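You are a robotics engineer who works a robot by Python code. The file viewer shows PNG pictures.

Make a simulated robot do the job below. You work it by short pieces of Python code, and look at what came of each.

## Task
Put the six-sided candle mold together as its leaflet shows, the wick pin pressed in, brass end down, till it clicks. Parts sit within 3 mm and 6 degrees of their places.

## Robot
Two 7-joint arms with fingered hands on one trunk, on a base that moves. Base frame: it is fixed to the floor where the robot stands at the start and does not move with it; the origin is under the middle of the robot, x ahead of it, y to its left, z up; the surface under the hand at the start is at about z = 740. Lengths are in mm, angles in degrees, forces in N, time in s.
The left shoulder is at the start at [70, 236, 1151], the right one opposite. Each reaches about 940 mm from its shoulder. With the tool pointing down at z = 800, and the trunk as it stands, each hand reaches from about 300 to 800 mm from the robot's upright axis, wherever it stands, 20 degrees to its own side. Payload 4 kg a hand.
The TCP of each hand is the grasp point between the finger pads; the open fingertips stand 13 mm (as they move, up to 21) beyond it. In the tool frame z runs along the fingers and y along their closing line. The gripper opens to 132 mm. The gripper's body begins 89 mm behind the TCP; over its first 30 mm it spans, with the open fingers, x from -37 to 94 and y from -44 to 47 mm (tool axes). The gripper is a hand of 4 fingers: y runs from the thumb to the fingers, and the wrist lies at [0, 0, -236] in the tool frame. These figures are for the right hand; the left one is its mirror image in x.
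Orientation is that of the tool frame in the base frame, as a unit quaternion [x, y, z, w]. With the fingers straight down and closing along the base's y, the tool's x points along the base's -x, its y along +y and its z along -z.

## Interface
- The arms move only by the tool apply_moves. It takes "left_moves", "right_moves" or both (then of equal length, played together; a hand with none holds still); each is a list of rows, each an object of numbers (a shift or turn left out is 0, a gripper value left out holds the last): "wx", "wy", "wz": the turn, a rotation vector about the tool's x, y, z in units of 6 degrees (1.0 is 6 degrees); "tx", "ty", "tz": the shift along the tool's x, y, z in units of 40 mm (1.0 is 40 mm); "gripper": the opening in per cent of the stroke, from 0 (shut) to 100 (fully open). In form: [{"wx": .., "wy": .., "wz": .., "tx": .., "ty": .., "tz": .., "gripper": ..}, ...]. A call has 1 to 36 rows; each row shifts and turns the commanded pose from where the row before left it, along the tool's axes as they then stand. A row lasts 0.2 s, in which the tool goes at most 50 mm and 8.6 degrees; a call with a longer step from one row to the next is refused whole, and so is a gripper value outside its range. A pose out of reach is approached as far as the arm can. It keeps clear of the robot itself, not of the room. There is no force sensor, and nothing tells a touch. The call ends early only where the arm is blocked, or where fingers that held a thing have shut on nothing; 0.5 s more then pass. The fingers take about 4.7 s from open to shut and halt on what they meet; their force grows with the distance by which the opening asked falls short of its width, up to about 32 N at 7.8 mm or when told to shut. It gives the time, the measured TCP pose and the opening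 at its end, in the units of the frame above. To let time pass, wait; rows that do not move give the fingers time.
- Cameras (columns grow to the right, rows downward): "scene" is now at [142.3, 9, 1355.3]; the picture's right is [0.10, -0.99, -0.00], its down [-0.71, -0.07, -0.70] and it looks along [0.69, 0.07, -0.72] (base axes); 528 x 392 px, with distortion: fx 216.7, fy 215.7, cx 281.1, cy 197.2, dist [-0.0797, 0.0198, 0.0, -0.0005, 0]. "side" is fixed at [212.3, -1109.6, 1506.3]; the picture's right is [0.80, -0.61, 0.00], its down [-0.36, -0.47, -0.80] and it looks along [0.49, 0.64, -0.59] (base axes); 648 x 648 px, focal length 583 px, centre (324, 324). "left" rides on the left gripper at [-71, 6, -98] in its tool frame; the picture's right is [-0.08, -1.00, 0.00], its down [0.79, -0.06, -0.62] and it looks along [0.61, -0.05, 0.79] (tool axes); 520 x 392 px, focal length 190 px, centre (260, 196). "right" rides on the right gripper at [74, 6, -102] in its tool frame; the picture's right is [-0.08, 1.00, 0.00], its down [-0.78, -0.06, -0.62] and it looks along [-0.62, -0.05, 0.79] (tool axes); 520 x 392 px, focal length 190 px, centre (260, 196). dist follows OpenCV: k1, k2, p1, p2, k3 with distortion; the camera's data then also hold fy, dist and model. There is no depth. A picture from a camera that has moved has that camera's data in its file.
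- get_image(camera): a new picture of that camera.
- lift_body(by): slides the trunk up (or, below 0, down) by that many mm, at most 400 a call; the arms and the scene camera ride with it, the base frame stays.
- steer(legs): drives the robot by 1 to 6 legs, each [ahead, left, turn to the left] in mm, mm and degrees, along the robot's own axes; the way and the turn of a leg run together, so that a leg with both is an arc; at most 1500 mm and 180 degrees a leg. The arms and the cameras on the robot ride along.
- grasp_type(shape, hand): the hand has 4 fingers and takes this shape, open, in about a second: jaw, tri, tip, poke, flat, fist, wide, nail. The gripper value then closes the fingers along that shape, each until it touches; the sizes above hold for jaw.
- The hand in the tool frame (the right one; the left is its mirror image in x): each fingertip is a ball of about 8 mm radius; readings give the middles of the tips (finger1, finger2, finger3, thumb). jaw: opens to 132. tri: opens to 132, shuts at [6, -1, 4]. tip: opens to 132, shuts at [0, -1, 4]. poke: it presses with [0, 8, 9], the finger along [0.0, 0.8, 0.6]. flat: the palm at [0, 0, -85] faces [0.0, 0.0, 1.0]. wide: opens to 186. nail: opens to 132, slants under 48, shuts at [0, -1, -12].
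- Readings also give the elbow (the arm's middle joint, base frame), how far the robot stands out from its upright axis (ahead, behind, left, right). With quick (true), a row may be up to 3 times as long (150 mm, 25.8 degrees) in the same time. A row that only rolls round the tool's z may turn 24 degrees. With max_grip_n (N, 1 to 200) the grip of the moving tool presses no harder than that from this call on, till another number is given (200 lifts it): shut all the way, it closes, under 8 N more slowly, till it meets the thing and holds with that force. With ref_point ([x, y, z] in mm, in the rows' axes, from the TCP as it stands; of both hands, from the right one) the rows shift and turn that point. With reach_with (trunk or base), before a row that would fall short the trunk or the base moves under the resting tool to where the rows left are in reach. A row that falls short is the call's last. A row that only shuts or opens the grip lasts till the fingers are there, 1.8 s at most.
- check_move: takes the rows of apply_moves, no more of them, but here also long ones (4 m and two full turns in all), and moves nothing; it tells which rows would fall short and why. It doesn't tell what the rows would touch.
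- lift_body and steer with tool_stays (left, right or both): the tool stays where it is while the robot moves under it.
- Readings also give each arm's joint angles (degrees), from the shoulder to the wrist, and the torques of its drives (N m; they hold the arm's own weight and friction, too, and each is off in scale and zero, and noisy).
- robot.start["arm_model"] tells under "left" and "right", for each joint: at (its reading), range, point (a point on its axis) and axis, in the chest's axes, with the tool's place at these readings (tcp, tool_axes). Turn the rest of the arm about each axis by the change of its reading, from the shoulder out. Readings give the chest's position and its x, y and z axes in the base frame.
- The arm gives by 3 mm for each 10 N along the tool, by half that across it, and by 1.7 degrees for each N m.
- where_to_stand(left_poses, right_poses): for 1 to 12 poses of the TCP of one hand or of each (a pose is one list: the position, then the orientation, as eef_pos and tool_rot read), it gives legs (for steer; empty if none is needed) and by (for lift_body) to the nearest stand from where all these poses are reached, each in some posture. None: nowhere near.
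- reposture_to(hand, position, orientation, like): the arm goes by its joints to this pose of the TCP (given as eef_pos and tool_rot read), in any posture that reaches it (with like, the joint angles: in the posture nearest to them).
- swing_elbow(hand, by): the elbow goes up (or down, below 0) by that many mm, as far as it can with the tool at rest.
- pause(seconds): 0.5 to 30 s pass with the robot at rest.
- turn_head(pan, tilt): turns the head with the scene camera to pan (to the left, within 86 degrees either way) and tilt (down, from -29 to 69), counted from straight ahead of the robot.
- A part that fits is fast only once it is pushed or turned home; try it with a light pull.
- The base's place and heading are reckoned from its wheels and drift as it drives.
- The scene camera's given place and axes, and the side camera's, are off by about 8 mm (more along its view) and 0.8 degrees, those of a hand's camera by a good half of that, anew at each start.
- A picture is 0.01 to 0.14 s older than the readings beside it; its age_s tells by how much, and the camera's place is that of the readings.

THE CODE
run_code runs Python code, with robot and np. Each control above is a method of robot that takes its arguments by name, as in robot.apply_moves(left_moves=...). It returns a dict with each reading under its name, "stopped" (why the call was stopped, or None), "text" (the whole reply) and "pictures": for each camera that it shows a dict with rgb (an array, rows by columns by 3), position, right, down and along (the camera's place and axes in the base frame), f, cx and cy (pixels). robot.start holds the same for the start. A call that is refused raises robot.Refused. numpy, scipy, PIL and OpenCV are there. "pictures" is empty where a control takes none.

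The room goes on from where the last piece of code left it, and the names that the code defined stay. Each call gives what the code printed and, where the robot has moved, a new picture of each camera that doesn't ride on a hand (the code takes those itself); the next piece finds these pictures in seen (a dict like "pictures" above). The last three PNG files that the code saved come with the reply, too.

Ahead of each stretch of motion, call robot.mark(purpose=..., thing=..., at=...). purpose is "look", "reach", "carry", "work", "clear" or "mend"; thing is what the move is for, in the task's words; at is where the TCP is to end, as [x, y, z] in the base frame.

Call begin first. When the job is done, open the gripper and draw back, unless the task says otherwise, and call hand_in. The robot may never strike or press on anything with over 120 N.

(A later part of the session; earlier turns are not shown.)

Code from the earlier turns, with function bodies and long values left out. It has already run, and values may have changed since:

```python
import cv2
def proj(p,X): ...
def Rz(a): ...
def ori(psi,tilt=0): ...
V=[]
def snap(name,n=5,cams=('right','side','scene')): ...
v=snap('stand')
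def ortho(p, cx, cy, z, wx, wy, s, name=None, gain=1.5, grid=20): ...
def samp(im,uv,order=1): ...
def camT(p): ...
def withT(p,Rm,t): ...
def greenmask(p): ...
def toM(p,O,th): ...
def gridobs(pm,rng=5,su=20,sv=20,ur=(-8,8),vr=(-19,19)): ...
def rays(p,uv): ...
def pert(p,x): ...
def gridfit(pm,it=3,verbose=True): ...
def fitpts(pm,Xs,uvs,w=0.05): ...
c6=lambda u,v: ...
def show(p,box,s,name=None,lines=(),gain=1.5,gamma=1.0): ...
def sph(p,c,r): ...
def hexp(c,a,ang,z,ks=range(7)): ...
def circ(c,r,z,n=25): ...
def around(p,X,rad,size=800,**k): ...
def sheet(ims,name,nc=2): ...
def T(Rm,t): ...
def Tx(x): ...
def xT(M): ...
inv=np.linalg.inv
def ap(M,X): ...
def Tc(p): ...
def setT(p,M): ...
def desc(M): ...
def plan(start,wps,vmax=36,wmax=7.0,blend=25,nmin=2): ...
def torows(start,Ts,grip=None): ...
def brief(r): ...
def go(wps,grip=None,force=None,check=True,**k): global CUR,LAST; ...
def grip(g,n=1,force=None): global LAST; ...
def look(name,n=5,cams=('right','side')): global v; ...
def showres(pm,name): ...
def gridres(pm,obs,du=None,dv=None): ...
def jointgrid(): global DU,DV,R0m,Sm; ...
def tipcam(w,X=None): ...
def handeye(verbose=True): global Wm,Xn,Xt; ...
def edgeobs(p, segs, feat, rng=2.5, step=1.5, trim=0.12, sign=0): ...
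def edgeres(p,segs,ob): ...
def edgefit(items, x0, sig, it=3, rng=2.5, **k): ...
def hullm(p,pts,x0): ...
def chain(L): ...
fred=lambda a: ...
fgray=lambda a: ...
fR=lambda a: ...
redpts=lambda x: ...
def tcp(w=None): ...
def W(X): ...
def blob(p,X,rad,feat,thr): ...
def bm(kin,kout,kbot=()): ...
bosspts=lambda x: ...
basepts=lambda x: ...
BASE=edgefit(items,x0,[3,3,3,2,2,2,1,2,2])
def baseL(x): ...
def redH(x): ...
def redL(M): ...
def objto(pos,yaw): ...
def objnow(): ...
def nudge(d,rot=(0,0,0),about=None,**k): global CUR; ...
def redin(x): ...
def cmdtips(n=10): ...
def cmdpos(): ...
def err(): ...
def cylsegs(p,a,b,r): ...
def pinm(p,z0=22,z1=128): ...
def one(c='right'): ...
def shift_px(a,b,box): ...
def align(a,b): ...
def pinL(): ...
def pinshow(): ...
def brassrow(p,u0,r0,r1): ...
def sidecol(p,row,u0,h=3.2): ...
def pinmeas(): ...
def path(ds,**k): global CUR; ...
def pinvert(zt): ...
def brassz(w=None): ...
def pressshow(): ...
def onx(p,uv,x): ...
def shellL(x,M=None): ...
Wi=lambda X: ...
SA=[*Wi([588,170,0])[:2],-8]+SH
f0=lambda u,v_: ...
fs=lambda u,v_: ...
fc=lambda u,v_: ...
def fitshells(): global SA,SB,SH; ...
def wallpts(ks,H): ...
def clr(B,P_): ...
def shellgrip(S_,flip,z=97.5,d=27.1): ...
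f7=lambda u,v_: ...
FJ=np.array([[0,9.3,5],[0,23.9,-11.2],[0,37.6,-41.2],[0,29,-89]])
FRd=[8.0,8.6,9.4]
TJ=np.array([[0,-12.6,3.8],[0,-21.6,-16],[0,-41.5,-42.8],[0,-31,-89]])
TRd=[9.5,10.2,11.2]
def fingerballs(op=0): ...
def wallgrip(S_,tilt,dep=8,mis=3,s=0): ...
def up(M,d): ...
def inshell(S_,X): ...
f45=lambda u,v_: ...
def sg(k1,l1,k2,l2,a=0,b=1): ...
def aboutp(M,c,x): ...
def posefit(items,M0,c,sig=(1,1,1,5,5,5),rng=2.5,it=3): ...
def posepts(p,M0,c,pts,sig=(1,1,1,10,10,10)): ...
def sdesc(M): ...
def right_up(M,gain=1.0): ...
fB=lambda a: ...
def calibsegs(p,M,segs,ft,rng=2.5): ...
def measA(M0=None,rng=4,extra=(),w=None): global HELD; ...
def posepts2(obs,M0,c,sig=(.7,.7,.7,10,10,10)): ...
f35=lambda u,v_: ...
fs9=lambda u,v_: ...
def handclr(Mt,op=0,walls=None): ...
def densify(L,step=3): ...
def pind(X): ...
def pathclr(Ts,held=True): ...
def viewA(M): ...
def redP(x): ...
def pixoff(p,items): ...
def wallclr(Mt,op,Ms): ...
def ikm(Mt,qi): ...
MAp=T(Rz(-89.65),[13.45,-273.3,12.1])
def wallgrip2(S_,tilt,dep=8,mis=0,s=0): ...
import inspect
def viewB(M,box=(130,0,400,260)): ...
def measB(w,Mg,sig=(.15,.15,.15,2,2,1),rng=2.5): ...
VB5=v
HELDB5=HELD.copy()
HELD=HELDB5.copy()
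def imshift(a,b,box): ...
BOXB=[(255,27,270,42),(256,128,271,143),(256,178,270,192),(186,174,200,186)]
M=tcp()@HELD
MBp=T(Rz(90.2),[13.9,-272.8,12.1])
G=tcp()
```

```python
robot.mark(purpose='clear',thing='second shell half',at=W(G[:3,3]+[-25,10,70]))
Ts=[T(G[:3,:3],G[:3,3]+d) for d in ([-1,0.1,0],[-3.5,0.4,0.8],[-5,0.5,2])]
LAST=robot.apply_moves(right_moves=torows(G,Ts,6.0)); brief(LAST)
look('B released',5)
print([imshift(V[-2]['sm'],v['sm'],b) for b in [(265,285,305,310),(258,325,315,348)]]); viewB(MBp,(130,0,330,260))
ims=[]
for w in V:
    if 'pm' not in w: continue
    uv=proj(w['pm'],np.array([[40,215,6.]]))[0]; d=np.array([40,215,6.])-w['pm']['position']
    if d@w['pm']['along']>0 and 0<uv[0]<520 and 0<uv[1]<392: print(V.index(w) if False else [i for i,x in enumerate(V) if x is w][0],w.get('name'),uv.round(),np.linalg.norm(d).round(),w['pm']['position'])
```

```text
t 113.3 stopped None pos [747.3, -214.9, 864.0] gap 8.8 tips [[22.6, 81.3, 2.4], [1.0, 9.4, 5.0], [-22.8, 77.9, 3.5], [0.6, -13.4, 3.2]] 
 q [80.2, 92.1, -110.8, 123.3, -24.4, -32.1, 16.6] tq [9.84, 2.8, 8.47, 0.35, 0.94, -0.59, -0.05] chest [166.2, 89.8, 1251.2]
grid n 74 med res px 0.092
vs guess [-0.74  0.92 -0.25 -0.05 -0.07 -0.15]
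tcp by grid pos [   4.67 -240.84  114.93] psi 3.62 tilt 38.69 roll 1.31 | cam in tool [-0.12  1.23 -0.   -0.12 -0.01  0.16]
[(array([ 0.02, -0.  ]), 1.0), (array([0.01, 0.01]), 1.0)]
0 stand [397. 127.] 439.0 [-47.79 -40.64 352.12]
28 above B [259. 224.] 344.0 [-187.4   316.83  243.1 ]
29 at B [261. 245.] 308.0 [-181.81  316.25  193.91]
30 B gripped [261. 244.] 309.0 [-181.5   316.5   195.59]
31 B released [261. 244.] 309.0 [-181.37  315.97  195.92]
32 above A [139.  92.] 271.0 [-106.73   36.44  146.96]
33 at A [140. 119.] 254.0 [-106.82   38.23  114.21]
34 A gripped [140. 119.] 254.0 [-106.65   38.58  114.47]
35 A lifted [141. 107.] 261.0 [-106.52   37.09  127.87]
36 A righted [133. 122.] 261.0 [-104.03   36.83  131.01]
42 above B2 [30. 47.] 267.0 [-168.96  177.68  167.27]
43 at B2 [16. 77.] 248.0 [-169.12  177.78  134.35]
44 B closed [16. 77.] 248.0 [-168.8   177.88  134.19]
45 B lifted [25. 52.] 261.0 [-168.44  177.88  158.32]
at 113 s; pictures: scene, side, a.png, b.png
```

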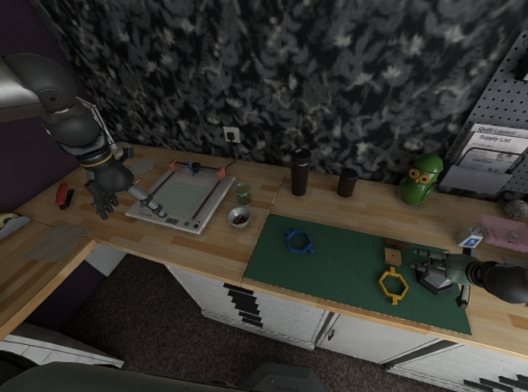

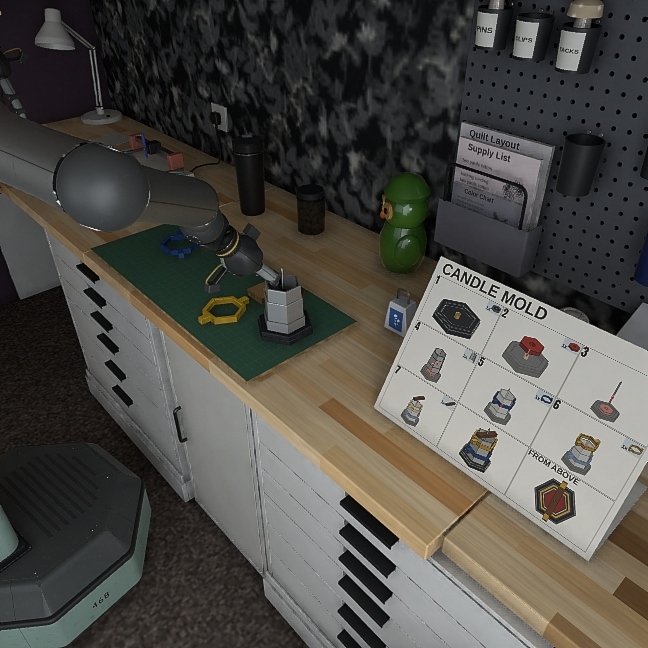

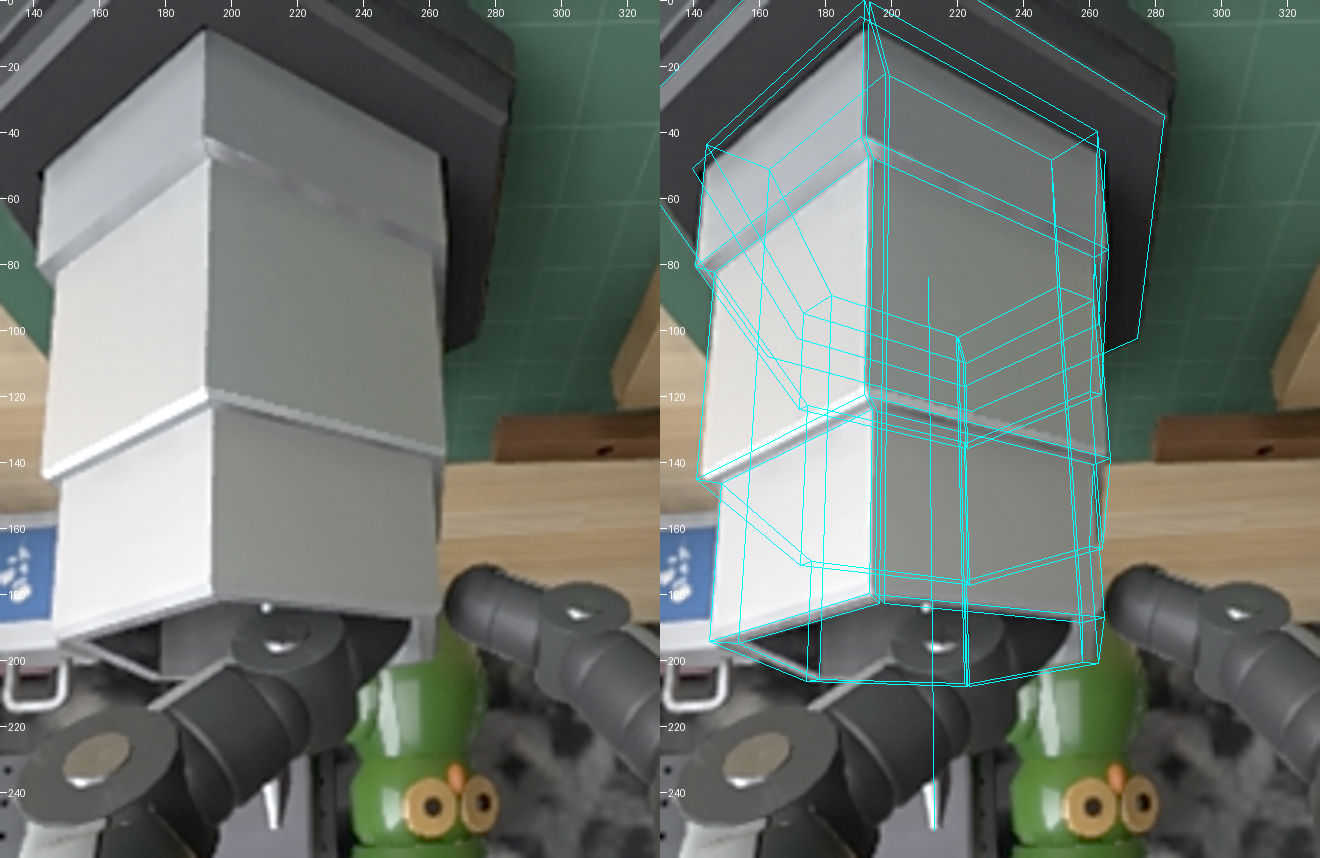

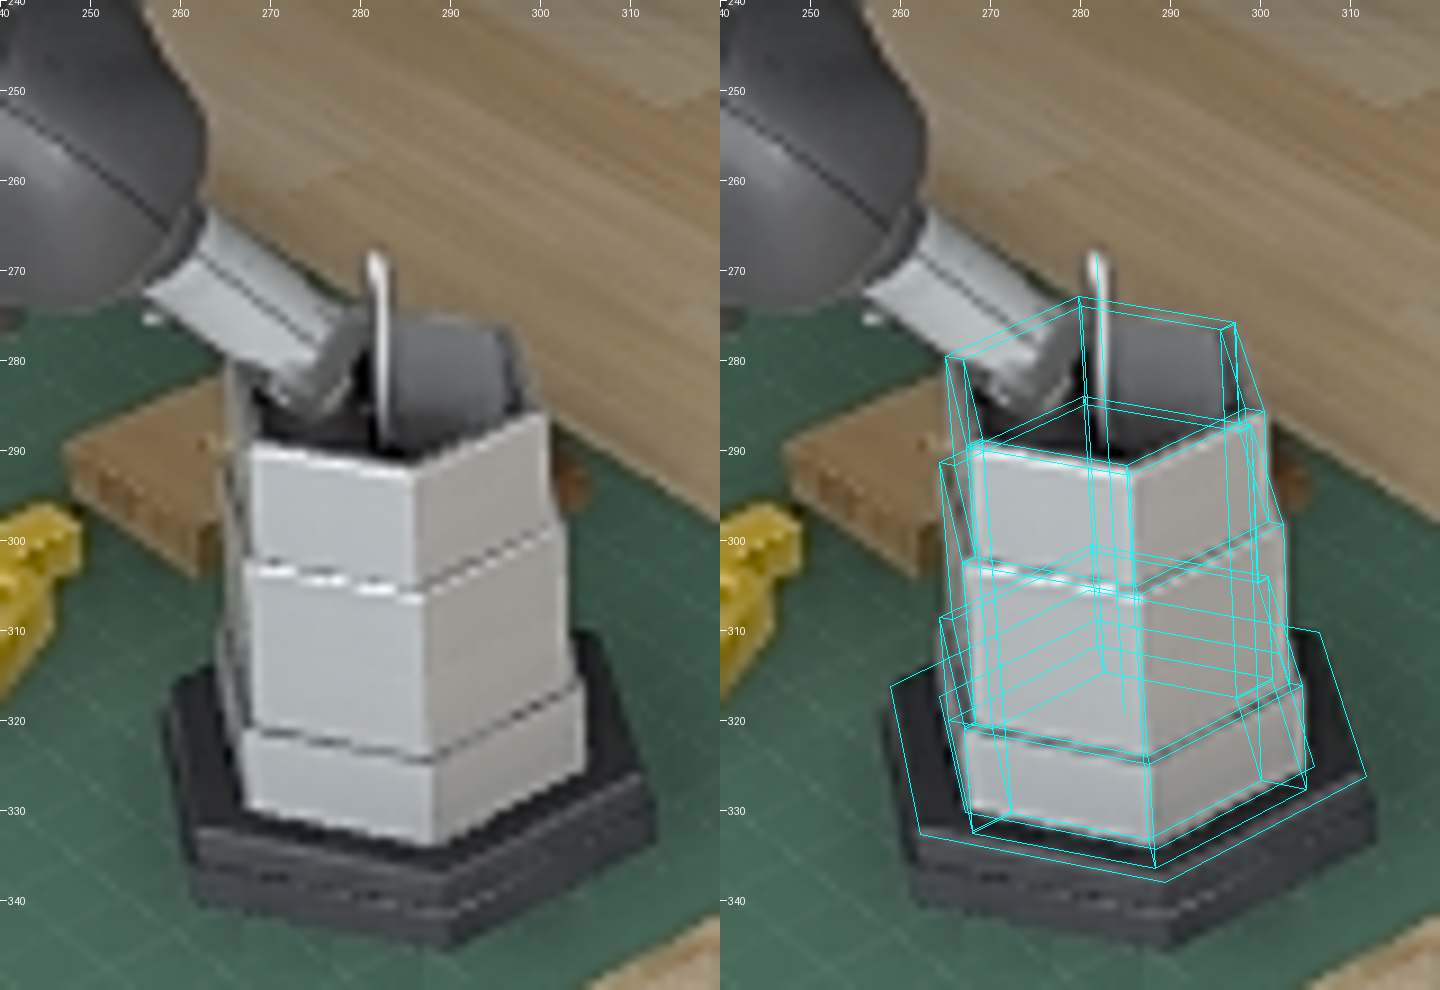

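```python
sheet([around(V[i]['pm'],[40,215,6],80,size=600,gamma=.7,gain=1.3) for i in (0,28,31,32,35,45)],'a.png',3)
sheet([ortho(V[i]['pm'],40,215,12,180,180,3.5,None,1.6) for i in (0,28,31,32,35,45)],'b.png',3)
```

```text
at 113 s; pictures: a.png, b.png
```

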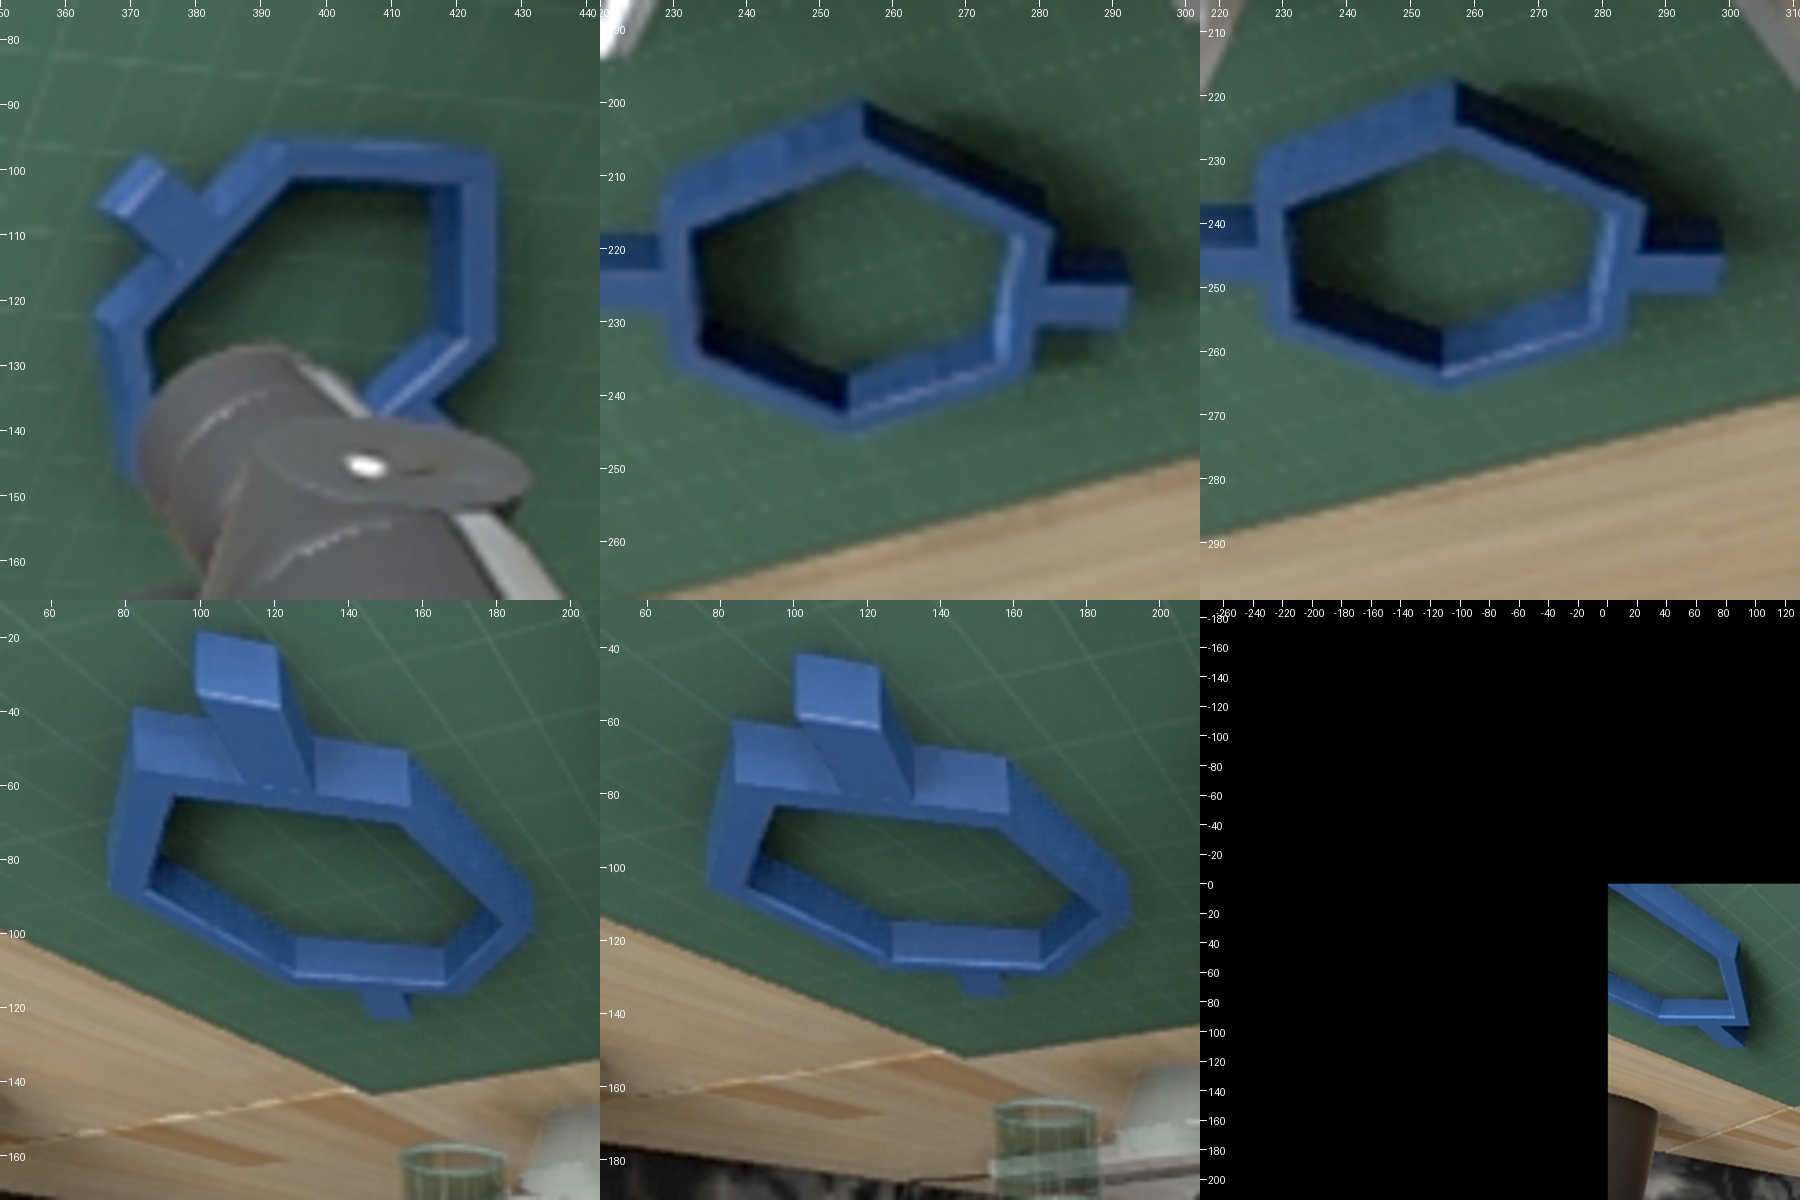

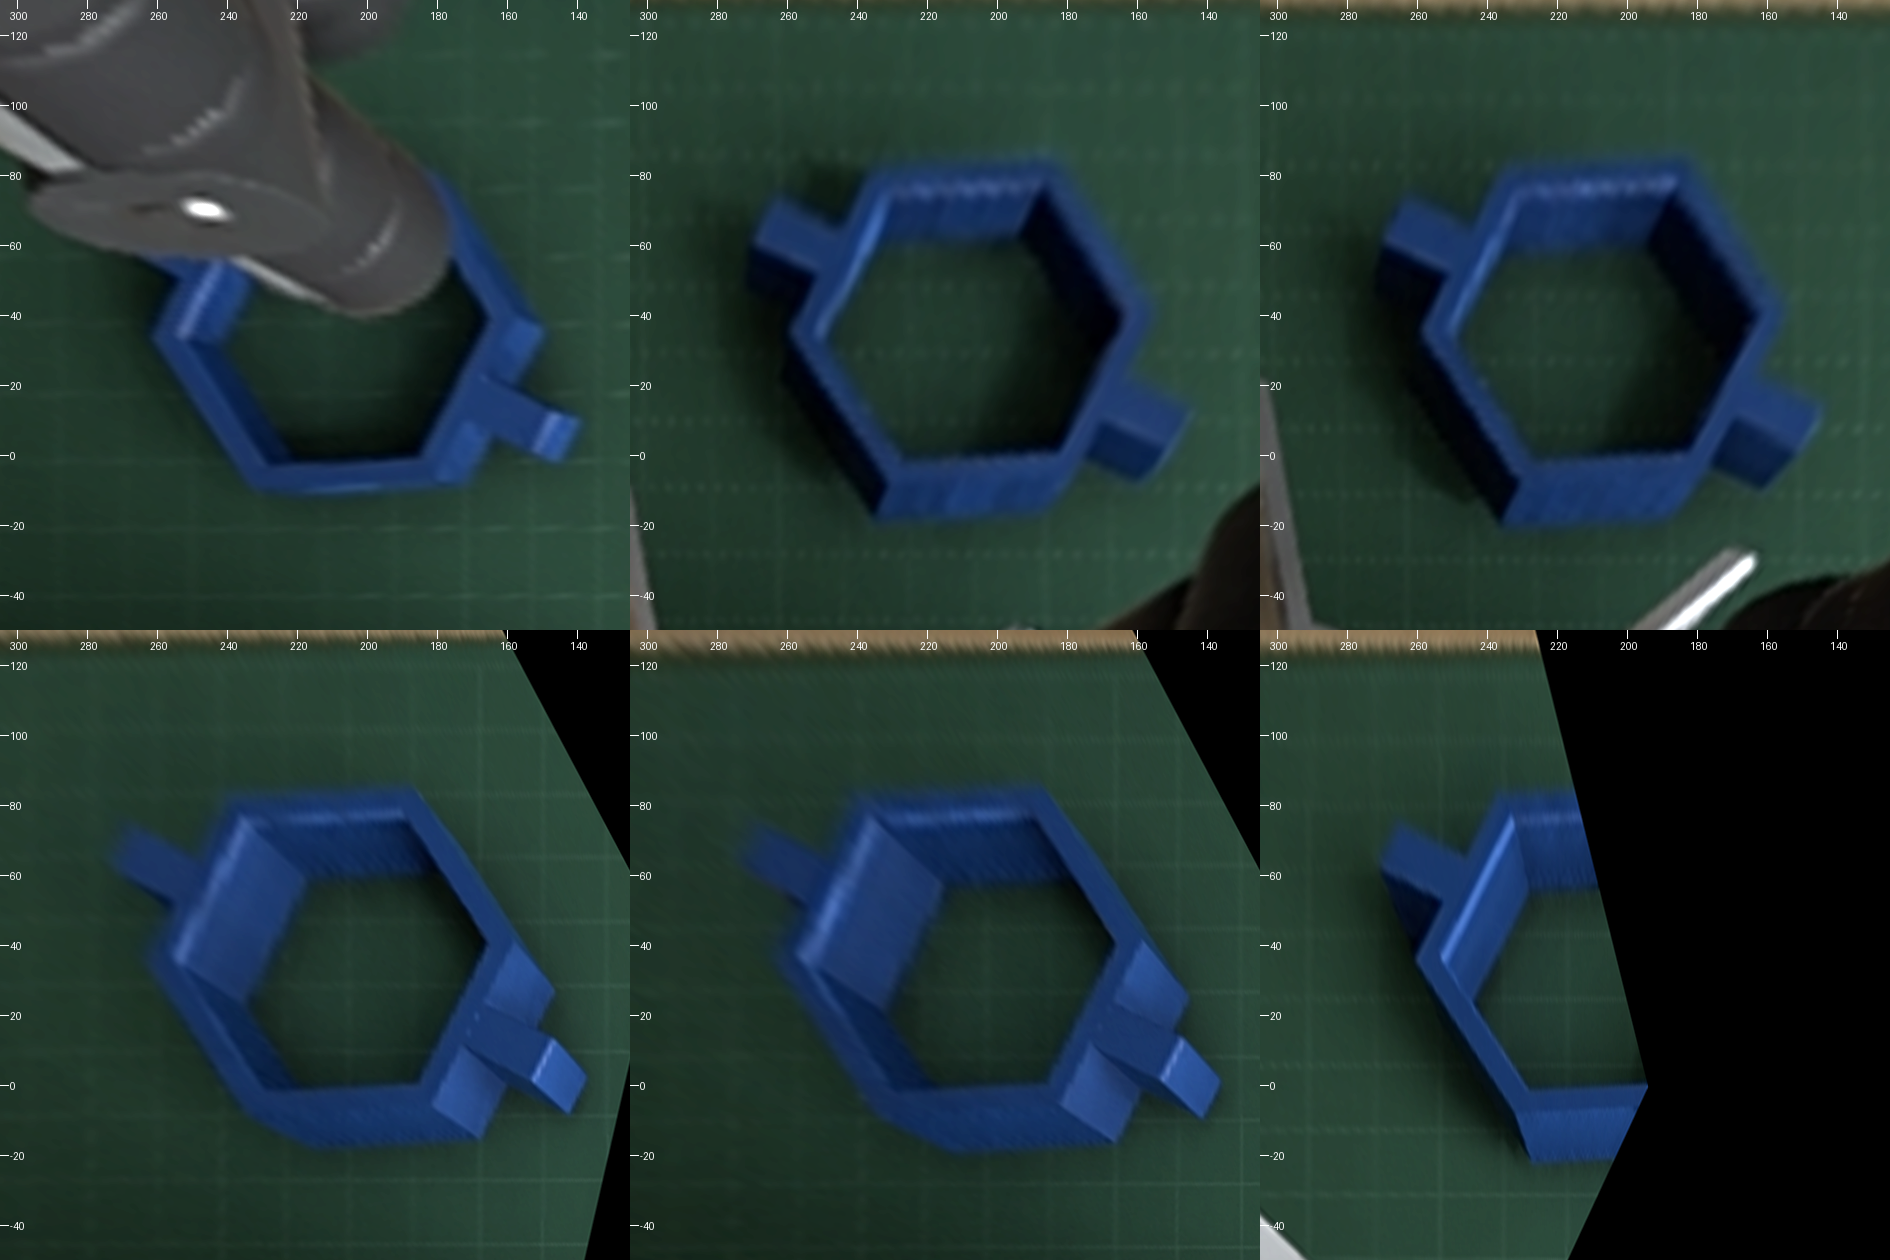

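```python
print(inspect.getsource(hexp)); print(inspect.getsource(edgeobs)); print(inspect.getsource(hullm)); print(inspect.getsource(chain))
def ringout(x,z):
    ai,ao,h,ll,lw=x; t=ao*np.tan(np.pi/6); R=ao/np.cos(np.pi/6)
    P=[(ll,-lw),(ll,lw),(ao,lw),(ao,t),(0,R),(-ao,t),(-ao,lw),(-ll,lw),(-ll,-lw),(-ao,-lw),(-ao,-t),(0,-R),(ao,-t),(ao,-lw),(ll,-lw)]
    return np.c_[P,np.full(len(P),z)]
def ringin(x,z):
    R=x[0]/np.cos(np.pi/6); a=np.radians(30+60*np.arange(7)); return np.c_[R*np.cos(a),R*np.sin(a),np.full(7,z)]
def ringL(x,M): return [ap(M,l) for l in (ringout(x,x[2]),ringin(x,x[2]),ringout(x,0),ringin(x,0))]
def inring(x,P):
    ai,ao,h,ll,lw=x; a=np.radians(60*np.arange(6)); hx=(P[...,:2]@np.array([np.cos(a),np.sin(a)])).max(-1)
    return (P[...,2]>0)&(P[...,2]<h)&(hx>ai)&((hx<ao)|((abs(P[...,0])<ll)&(abs(P[...,1])<lw)))
def ringsil(x,M,p,occ=None):
    # index list of visible silhouette pieces (loop, i, a, b)
    c=ap(inv(M),p['position']); out=[]
    for li,(Lp,sgn,top) in enumerate([(ringout(x,x[2]),1,1),(ringin(x,x[2]),-1,1),(ringout(x,0),1,0),(ringin(x,0),-1,0)]):
        for i in range(len(Lp)-1):
            a,b=Lp[i],Lp[i+1]; n=sgn*np.array([b[1]-a[1],a[0]-b[0],0]); n/=np.linalg.norm(n); facing=n@(c-a)>0
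            if facing==bool(top): continue
            s=np.linspace(.08,.92,22); P=a+np.outer(s,b-a)+n*1.5; d=c-P; d/=np.linalg.norm(d,axis=1)[:,None]
            hid=inring(x,P[:,None]+d[:,None]*np.linspace(0.2,60,120)[None,:,None]).any(1)
            uv=proj(p,ap(M,P)); hid|=(uv[:,0]<4)|(uv[:,1]<4)|(uv[:,0]>p['rgb'].shape[1]-4)|(uv[:,1]>p['rgb'].shape[0]-4)
            if occ is not None: hid|=occ(ap(M,P),uv)
            ok=np.where(~hid)[0]
            for run in np.split(ok,np.where(np.diff(ok)>1)[0]+1):
                if len(run)>=4: out.append((li,i,s[run[0]],s[run[-1]]))
    return out
def ringsegs(x,M,idx):
    L=ringL(x,M); return np.array([[L[l][i]+(L[l][i+1]-L[l][i])*a,L[l][i]+(L[l][i+1]-L[l][i])*b] for l,i,a,b in idx])
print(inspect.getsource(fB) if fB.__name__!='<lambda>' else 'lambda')
for i,w in enumerate(V):
    if 'pm' not in w: continue
    for nm,X in (('yellow',[-48,-131,6.]),('bar',[123,-158,6.])):
        uv=proj(w['pm'],np.array([X]))[0]; d=np.array(X)-w['pm']['position']
        if d@w['pm']['along']>0 and 20<uv[0]<500 and 20<uv[1]<372: print(nm,i,w.get('name'),uv.round(),np.linalg.norm(d).round(),w['pm']['position'].round())
```

```text
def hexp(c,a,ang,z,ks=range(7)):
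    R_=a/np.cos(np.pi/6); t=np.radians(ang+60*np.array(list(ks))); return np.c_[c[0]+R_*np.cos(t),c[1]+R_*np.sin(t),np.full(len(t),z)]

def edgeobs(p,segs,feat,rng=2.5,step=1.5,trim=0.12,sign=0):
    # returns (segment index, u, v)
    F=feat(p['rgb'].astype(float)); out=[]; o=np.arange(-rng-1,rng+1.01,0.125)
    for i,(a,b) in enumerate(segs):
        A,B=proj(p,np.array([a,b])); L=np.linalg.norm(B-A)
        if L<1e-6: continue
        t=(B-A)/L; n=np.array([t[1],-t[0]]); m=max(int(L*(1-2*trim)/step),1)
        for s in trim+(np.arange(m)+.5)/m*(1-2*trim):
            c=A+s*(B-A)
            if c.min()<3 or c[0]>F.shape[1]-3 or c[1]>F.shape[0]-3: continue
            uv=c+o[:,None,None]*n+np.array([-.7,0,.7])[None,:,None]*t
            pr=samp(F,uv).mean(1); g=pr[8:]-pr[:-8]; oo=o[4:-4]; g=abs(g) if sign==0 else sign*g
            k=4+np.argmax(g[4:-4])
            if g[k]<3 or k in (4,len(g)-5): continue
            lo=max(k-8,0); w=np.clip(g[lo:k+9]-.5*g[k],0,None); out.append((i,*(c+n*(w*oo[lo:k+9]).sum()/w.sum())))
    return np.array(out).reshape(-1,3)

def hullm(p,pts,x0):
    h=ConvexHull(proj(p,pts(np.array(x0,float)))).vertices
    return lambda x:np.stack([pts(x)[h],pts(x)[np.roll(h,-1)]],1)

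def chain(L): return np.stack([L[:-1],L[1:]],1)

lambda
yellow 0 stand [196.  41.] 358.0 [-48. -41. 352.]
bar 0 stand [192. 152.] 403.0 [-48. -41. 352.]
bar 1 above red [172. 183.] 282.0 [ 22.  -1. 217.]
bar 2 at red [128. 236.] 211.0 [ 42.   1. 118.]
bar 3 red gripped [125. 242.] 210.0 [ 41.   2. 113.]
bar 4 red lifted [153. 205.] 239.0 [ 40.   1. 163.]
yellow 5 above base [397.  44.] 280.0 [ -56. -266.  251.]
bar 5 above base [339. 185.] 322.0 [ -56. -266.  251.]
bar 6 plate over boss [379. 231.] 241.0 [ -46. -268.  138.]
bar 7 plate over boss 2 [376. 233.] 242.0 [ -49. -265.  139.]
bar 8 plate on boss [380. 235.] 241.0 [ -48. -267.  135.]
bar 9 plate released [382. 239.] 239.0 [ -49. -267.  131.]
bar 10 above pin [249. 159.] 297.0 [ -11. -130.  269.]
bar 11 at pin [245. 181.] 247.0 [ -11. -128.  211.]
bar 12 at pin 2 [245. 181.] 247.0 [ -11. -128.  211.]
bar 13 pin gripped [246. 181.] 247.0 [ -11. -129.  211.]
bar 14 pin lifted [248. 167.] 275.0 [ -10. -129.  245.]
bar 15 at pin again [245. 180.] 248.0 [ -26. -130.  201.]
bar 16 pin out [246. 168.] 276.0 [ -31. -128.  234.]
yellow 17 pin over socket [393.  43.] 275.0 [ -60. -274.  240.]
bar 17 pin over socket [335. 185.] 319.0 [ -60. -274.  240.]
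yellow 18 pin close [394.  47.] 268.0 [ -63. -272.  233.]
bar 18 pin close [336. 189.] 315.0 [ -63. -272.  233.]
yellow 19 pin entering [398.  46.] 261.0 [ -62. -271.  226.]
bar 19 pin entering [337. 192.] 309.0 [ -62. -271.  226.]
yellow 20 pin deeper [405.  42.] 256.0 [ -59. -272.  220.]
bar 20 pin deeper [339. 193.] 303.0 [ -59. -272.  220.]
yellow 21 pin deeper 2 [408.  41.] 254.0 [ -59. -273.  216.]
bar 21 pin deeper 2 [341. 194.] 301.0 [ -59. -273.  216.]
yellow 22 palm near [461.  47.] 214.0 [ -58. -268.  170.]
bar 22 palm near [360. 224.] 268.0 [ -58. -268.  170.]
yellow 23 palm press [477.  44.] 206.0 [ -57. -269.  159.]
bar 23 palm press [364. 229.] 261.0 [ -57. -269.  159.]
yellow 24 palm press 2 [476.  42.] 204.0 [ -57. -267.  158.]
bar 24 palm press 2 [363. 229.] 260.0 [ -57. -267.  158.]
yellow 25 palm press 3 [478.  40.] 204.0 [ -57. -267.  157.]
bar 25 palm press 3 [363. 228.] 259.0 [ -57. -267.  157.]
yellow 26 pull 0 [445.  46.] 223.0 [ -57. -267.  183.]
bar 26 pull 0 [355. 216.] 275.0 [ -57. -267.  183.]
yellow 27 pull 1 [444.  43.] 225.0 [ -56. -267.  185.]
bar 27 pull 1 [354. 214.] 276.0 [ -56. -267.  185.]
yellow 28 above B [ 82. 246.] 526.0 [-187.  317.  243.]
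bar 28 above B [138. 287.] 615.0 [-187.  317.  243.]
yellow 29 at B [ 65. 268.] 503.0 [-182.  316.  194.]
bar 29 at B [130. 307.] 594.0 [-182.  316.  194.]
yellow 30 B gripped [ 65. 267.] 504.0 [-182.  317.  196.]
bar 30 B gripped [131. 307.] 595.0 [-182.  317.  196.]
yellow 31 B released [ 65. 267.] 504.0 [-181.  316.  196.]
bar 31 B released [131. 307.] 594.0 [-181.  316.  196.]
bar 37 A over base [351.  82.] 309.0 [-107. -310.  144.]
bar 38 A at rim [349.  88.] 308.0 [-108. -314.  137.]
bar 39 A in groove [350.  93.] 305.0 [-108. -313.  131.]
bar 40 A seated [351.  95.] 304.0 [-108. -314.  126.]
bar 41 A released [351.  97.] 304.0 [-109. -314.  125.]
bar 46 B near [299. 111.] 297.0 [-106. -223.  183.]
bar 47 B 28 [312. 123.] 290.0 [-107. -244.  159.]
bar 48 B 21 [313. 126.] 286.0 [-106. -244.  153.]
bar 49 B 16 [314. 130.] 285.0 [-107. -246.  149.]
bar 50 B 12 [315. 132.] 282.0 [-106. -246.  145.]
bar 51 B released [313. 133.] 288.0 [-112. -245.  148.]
at 113 s; pictures: none, as the robot has not moved
```

```python
fblue=lambda a:a[...,2]-a[...,1]*0.8
fyel=lambda a:a[...,0]-a[...,2]*0.8
def fitring(ps,ft,y0):
    y=np.array(y0,float)
    for rep in range(2):
        mk=lambda y:T(Rz(y[2]),[y[0],y[1],0])
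        items=[(p,(lambda y,idx=ringsil(y[3:],mk(y),p):ringsegs(y[3:],mk(y),idx)),ft) for p in ps]
        y=edgefit(items,y,[3,3,3,2,2,2,3,2],it=3,rng=3 if rep==0 else 1.5)
    return y,mk(y)
ps=[V[i]['pm'] for i in (28,31,32,35,45)]
yb,MRb=fitring(ps,fblue,[38,208.5,62.5,38.5,44.5,12,67,7]); RB=yb[3:]
sheet([around(p,[38,208,6],62,size=800,gamma=.7,gain=1.3,lines=ringL(RB,MRb)) for p in ps[1:3]],'a.png',2)
sheet([ortho(V[i]['pm'],-48,-131,12,160,160,4,None,1.6) for i in (0,5,18,26)],'b.png',2)
```

```text
edge n [106, 107, 226, 215, 163] med 0.13 x [ 35.93 207.92  63.03  38.47  44.98  14.05  66.16   6.48]
edge n [106, 107, 225, 214, 157] med 0.128 x [ 35.92 207.91  63.02  38.47  44.98  14.05  66.15   6.47]
at 113 s; pictures: a.png, b.png
```

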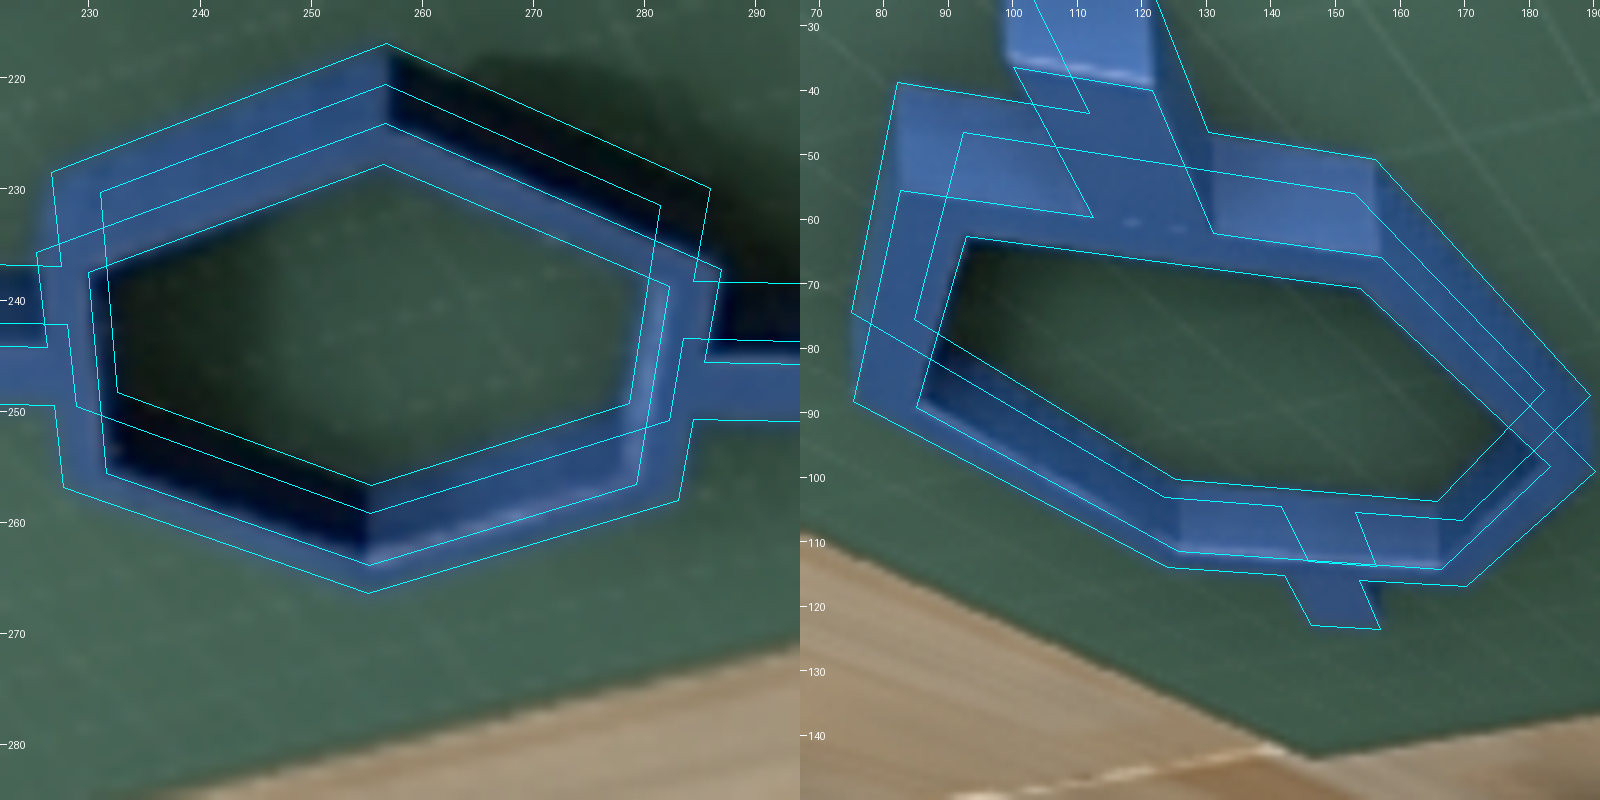

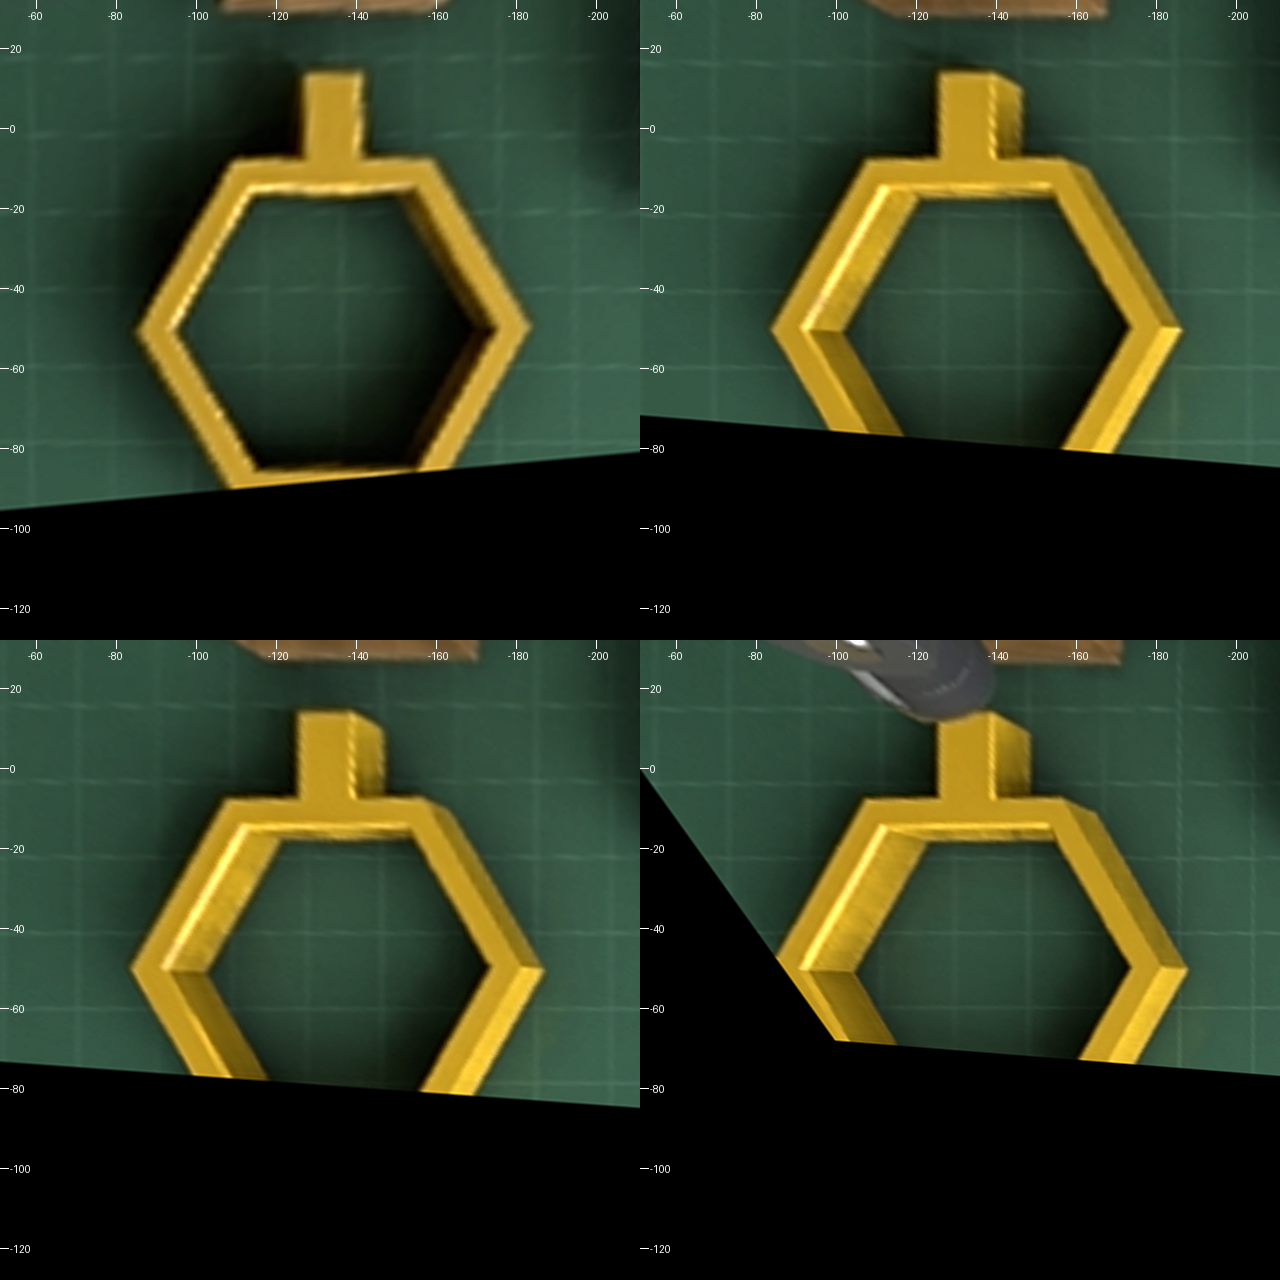

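```python
yy,MRy=fitring([V[i]['pm'] for i in (0,5,18,21)],fyel,[-50,-133.5,0,35.2,42,14,64,6.8]); RY=yy[3:]
CUR=tcp(); G=CUR.copy()
GRb=T(ori(33,0),[35.9,207.9,15.5])
wps=[T(G[:3,:3],G[:3,3]+[-2,0.3,12]),T(G[:3,:3],G[:3,3]+[-9,2,34]),T(ori(5,35),G[:3,3]+[-12,40,58]),up(GRb,45)]
print(desc(wps[-1]))
Ts=[T(G[:3,:3],G[:3,3]+[-1,0.1,5])]
Ts+=plan(Ts[0],wps,vmax=30,wmax=5,blend=14)
for t in Ts[:6]: print(desc(t),float(handclr(t,4)[1]),wallclr(t,4,[MAp,MBp]))
rows=torows(G,Ts,lambda i,n:6.0 if i<5 else 100)
print(len(rows),robot.check_move(right_moves=rows)['text'][:200])
```

```text
edge n [157, 209, 210, 211] med 0.116 x [ -50.2  -134.13    0.33   35.18   41.86   14.69   63.3     6.56]
edge n [157, 208, 210, 211] med 0.115 x [ -50.2  -134.13    0.32   35.18   41.86   14.69   63.29    6.57]
pos [ 80.9 252.9  60.5] psi 33.00 tilt -0.00 roll 0.00
pos [   3.67 -240.74  119.93] psi 3.62 tilt 38.69 roll 1.31 4.1 [3.7, 4.9]
pos [   1.03 -240.13  131.49] psi 3.62 tilt 38.69 roll 1.31 6.3 [8.2, 8.1]
pos [  -4.61 -232.06  152.43] psi 3.88 tilt 38.03 roll 1.06 16.3 [29.5, 22.9]
pos [  -6.63 -207.09  168.31] psi 4.81 tilt 35.63 roll 0.21 42.4 [57.3, 40.9]
pos [  -2.95 -178.29  167.35] psi 6.62 tilt 33.29 roll -0.48 64.1 [79.1, 55.1]
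pos [   2.57 -149.93  160.32] psi 8.59 tilt 31.12 roll -1.00 79.5 [101.4, 73.4]
21 every row is in reach
right fingertips at the last pose, as now bent (base frame): [[717.0, 335.0, 806.0], [779.0, 292.0, 804.0], [755.0, 360.0, 806.0], [793.0, 274.0, 806.0]]
at 113 s; pictures: scene, side
```

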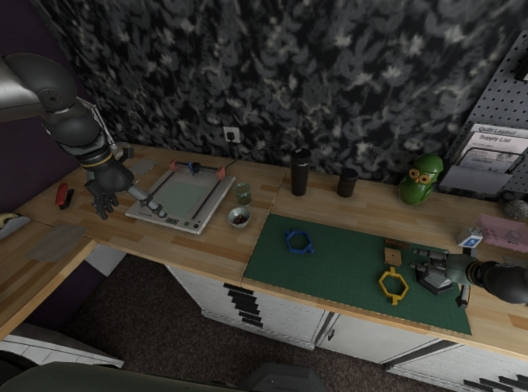

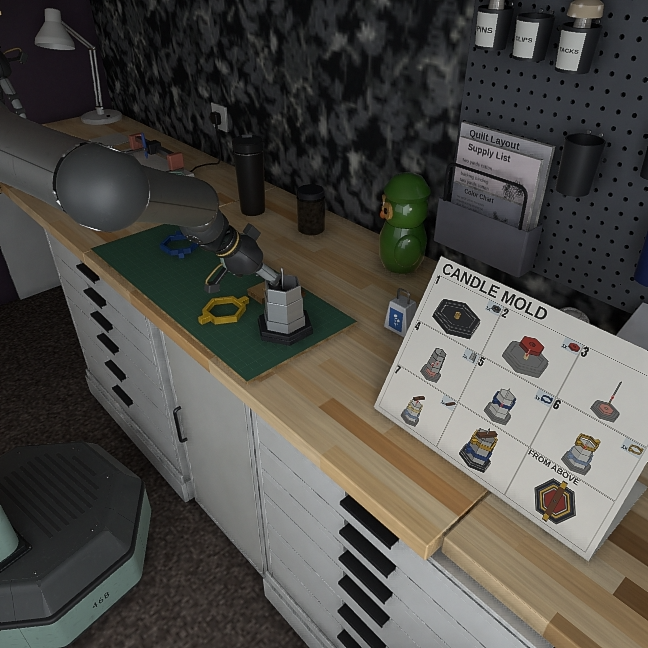

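```python
wps[-1]=up(GRb,[0,0,48])
Ts=[T(G[:3,:3],G[:3,3]+[-1,0.1,5])]
Ts+=plan(Ts[0],wps,vmax=28,wmax=5,blend=14)
print(desc(Ts[-1]))
rows=torows(G,Ts,lambda i,n:6.0 if i<5 else 100)
robot.mark(purpose='reach',thing='blue ring',at=W(GRb[:3,3]))
LAST=robot.apply_moves(right_moves=rows); brief(LAST)
LAST=robot.grasp_type(shape='jaw',hand='right'); brief(LAST)
look('above blue',5)
show(v['pm'],(0,0,520,392),3,'a.png',ringL(RB,MRb),gamma=.7,gain=1.2)
L=shellL(SA,MBp)+shellL(SA,MAp)+baseL(BASE)[:2]+pinvert(151.9)
sheet([show(v['sm'],(240,240,320,350),9,None,l,gamma=.7,gain=1.2) for l in ([],L)],'b.png')
```

```text
pos [ 35.9 207.9  63.5] psi 33.00 tilt -0.00 roll 0.00
t 118.7 stopped None pos [742.6, 237.9, 812.6] gap 131.4 tips [[22.7, 102.4, -11.6], [0.6, 73.7, 5.0], [-23.4, 101.9, -11.7], [0.6, -76.4, 4.2]] 
 q [85.3, 0.1, -108.3, 57.4, -71.6, 5.4, 35.8] tq [30.35, -1.5, 7.4, -2.12, 0.14, -0.47, -0.12] chest [167.8, 92.6, 1252.4]
t 119.6 stopped None pos [743.0, 238.2, 812.6] gap 131.1 tips [[23.2, 75.1, 5.2], [0.6, 73.7, 5.0], [-23.4, 74.5, 5.5], [0.6, -76.4, 4.2]] 
 q [85.3, 0.0, -108.4, 57.2, -71.6, 5.5, 35.7] tq [30.32, -1.02, 6.33, -1.67, 0.14, -0.41, -0.12] chest [167.8, 92.7, 1252.4]
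grid n 203 med res px 0.033
vs guess [-1.26  0.87 -0.05 -0.01  0.04  0.22]
tcp by grid pos [ 36.06 209.36  64.02] psi 33.04 tilt 0.11 roll -0.04 | cam in tool [-0.3  -0.1  -0.7   0.07  0.05  0.04]
at 120 s; pictures: scene, side, a.png, b.png
```

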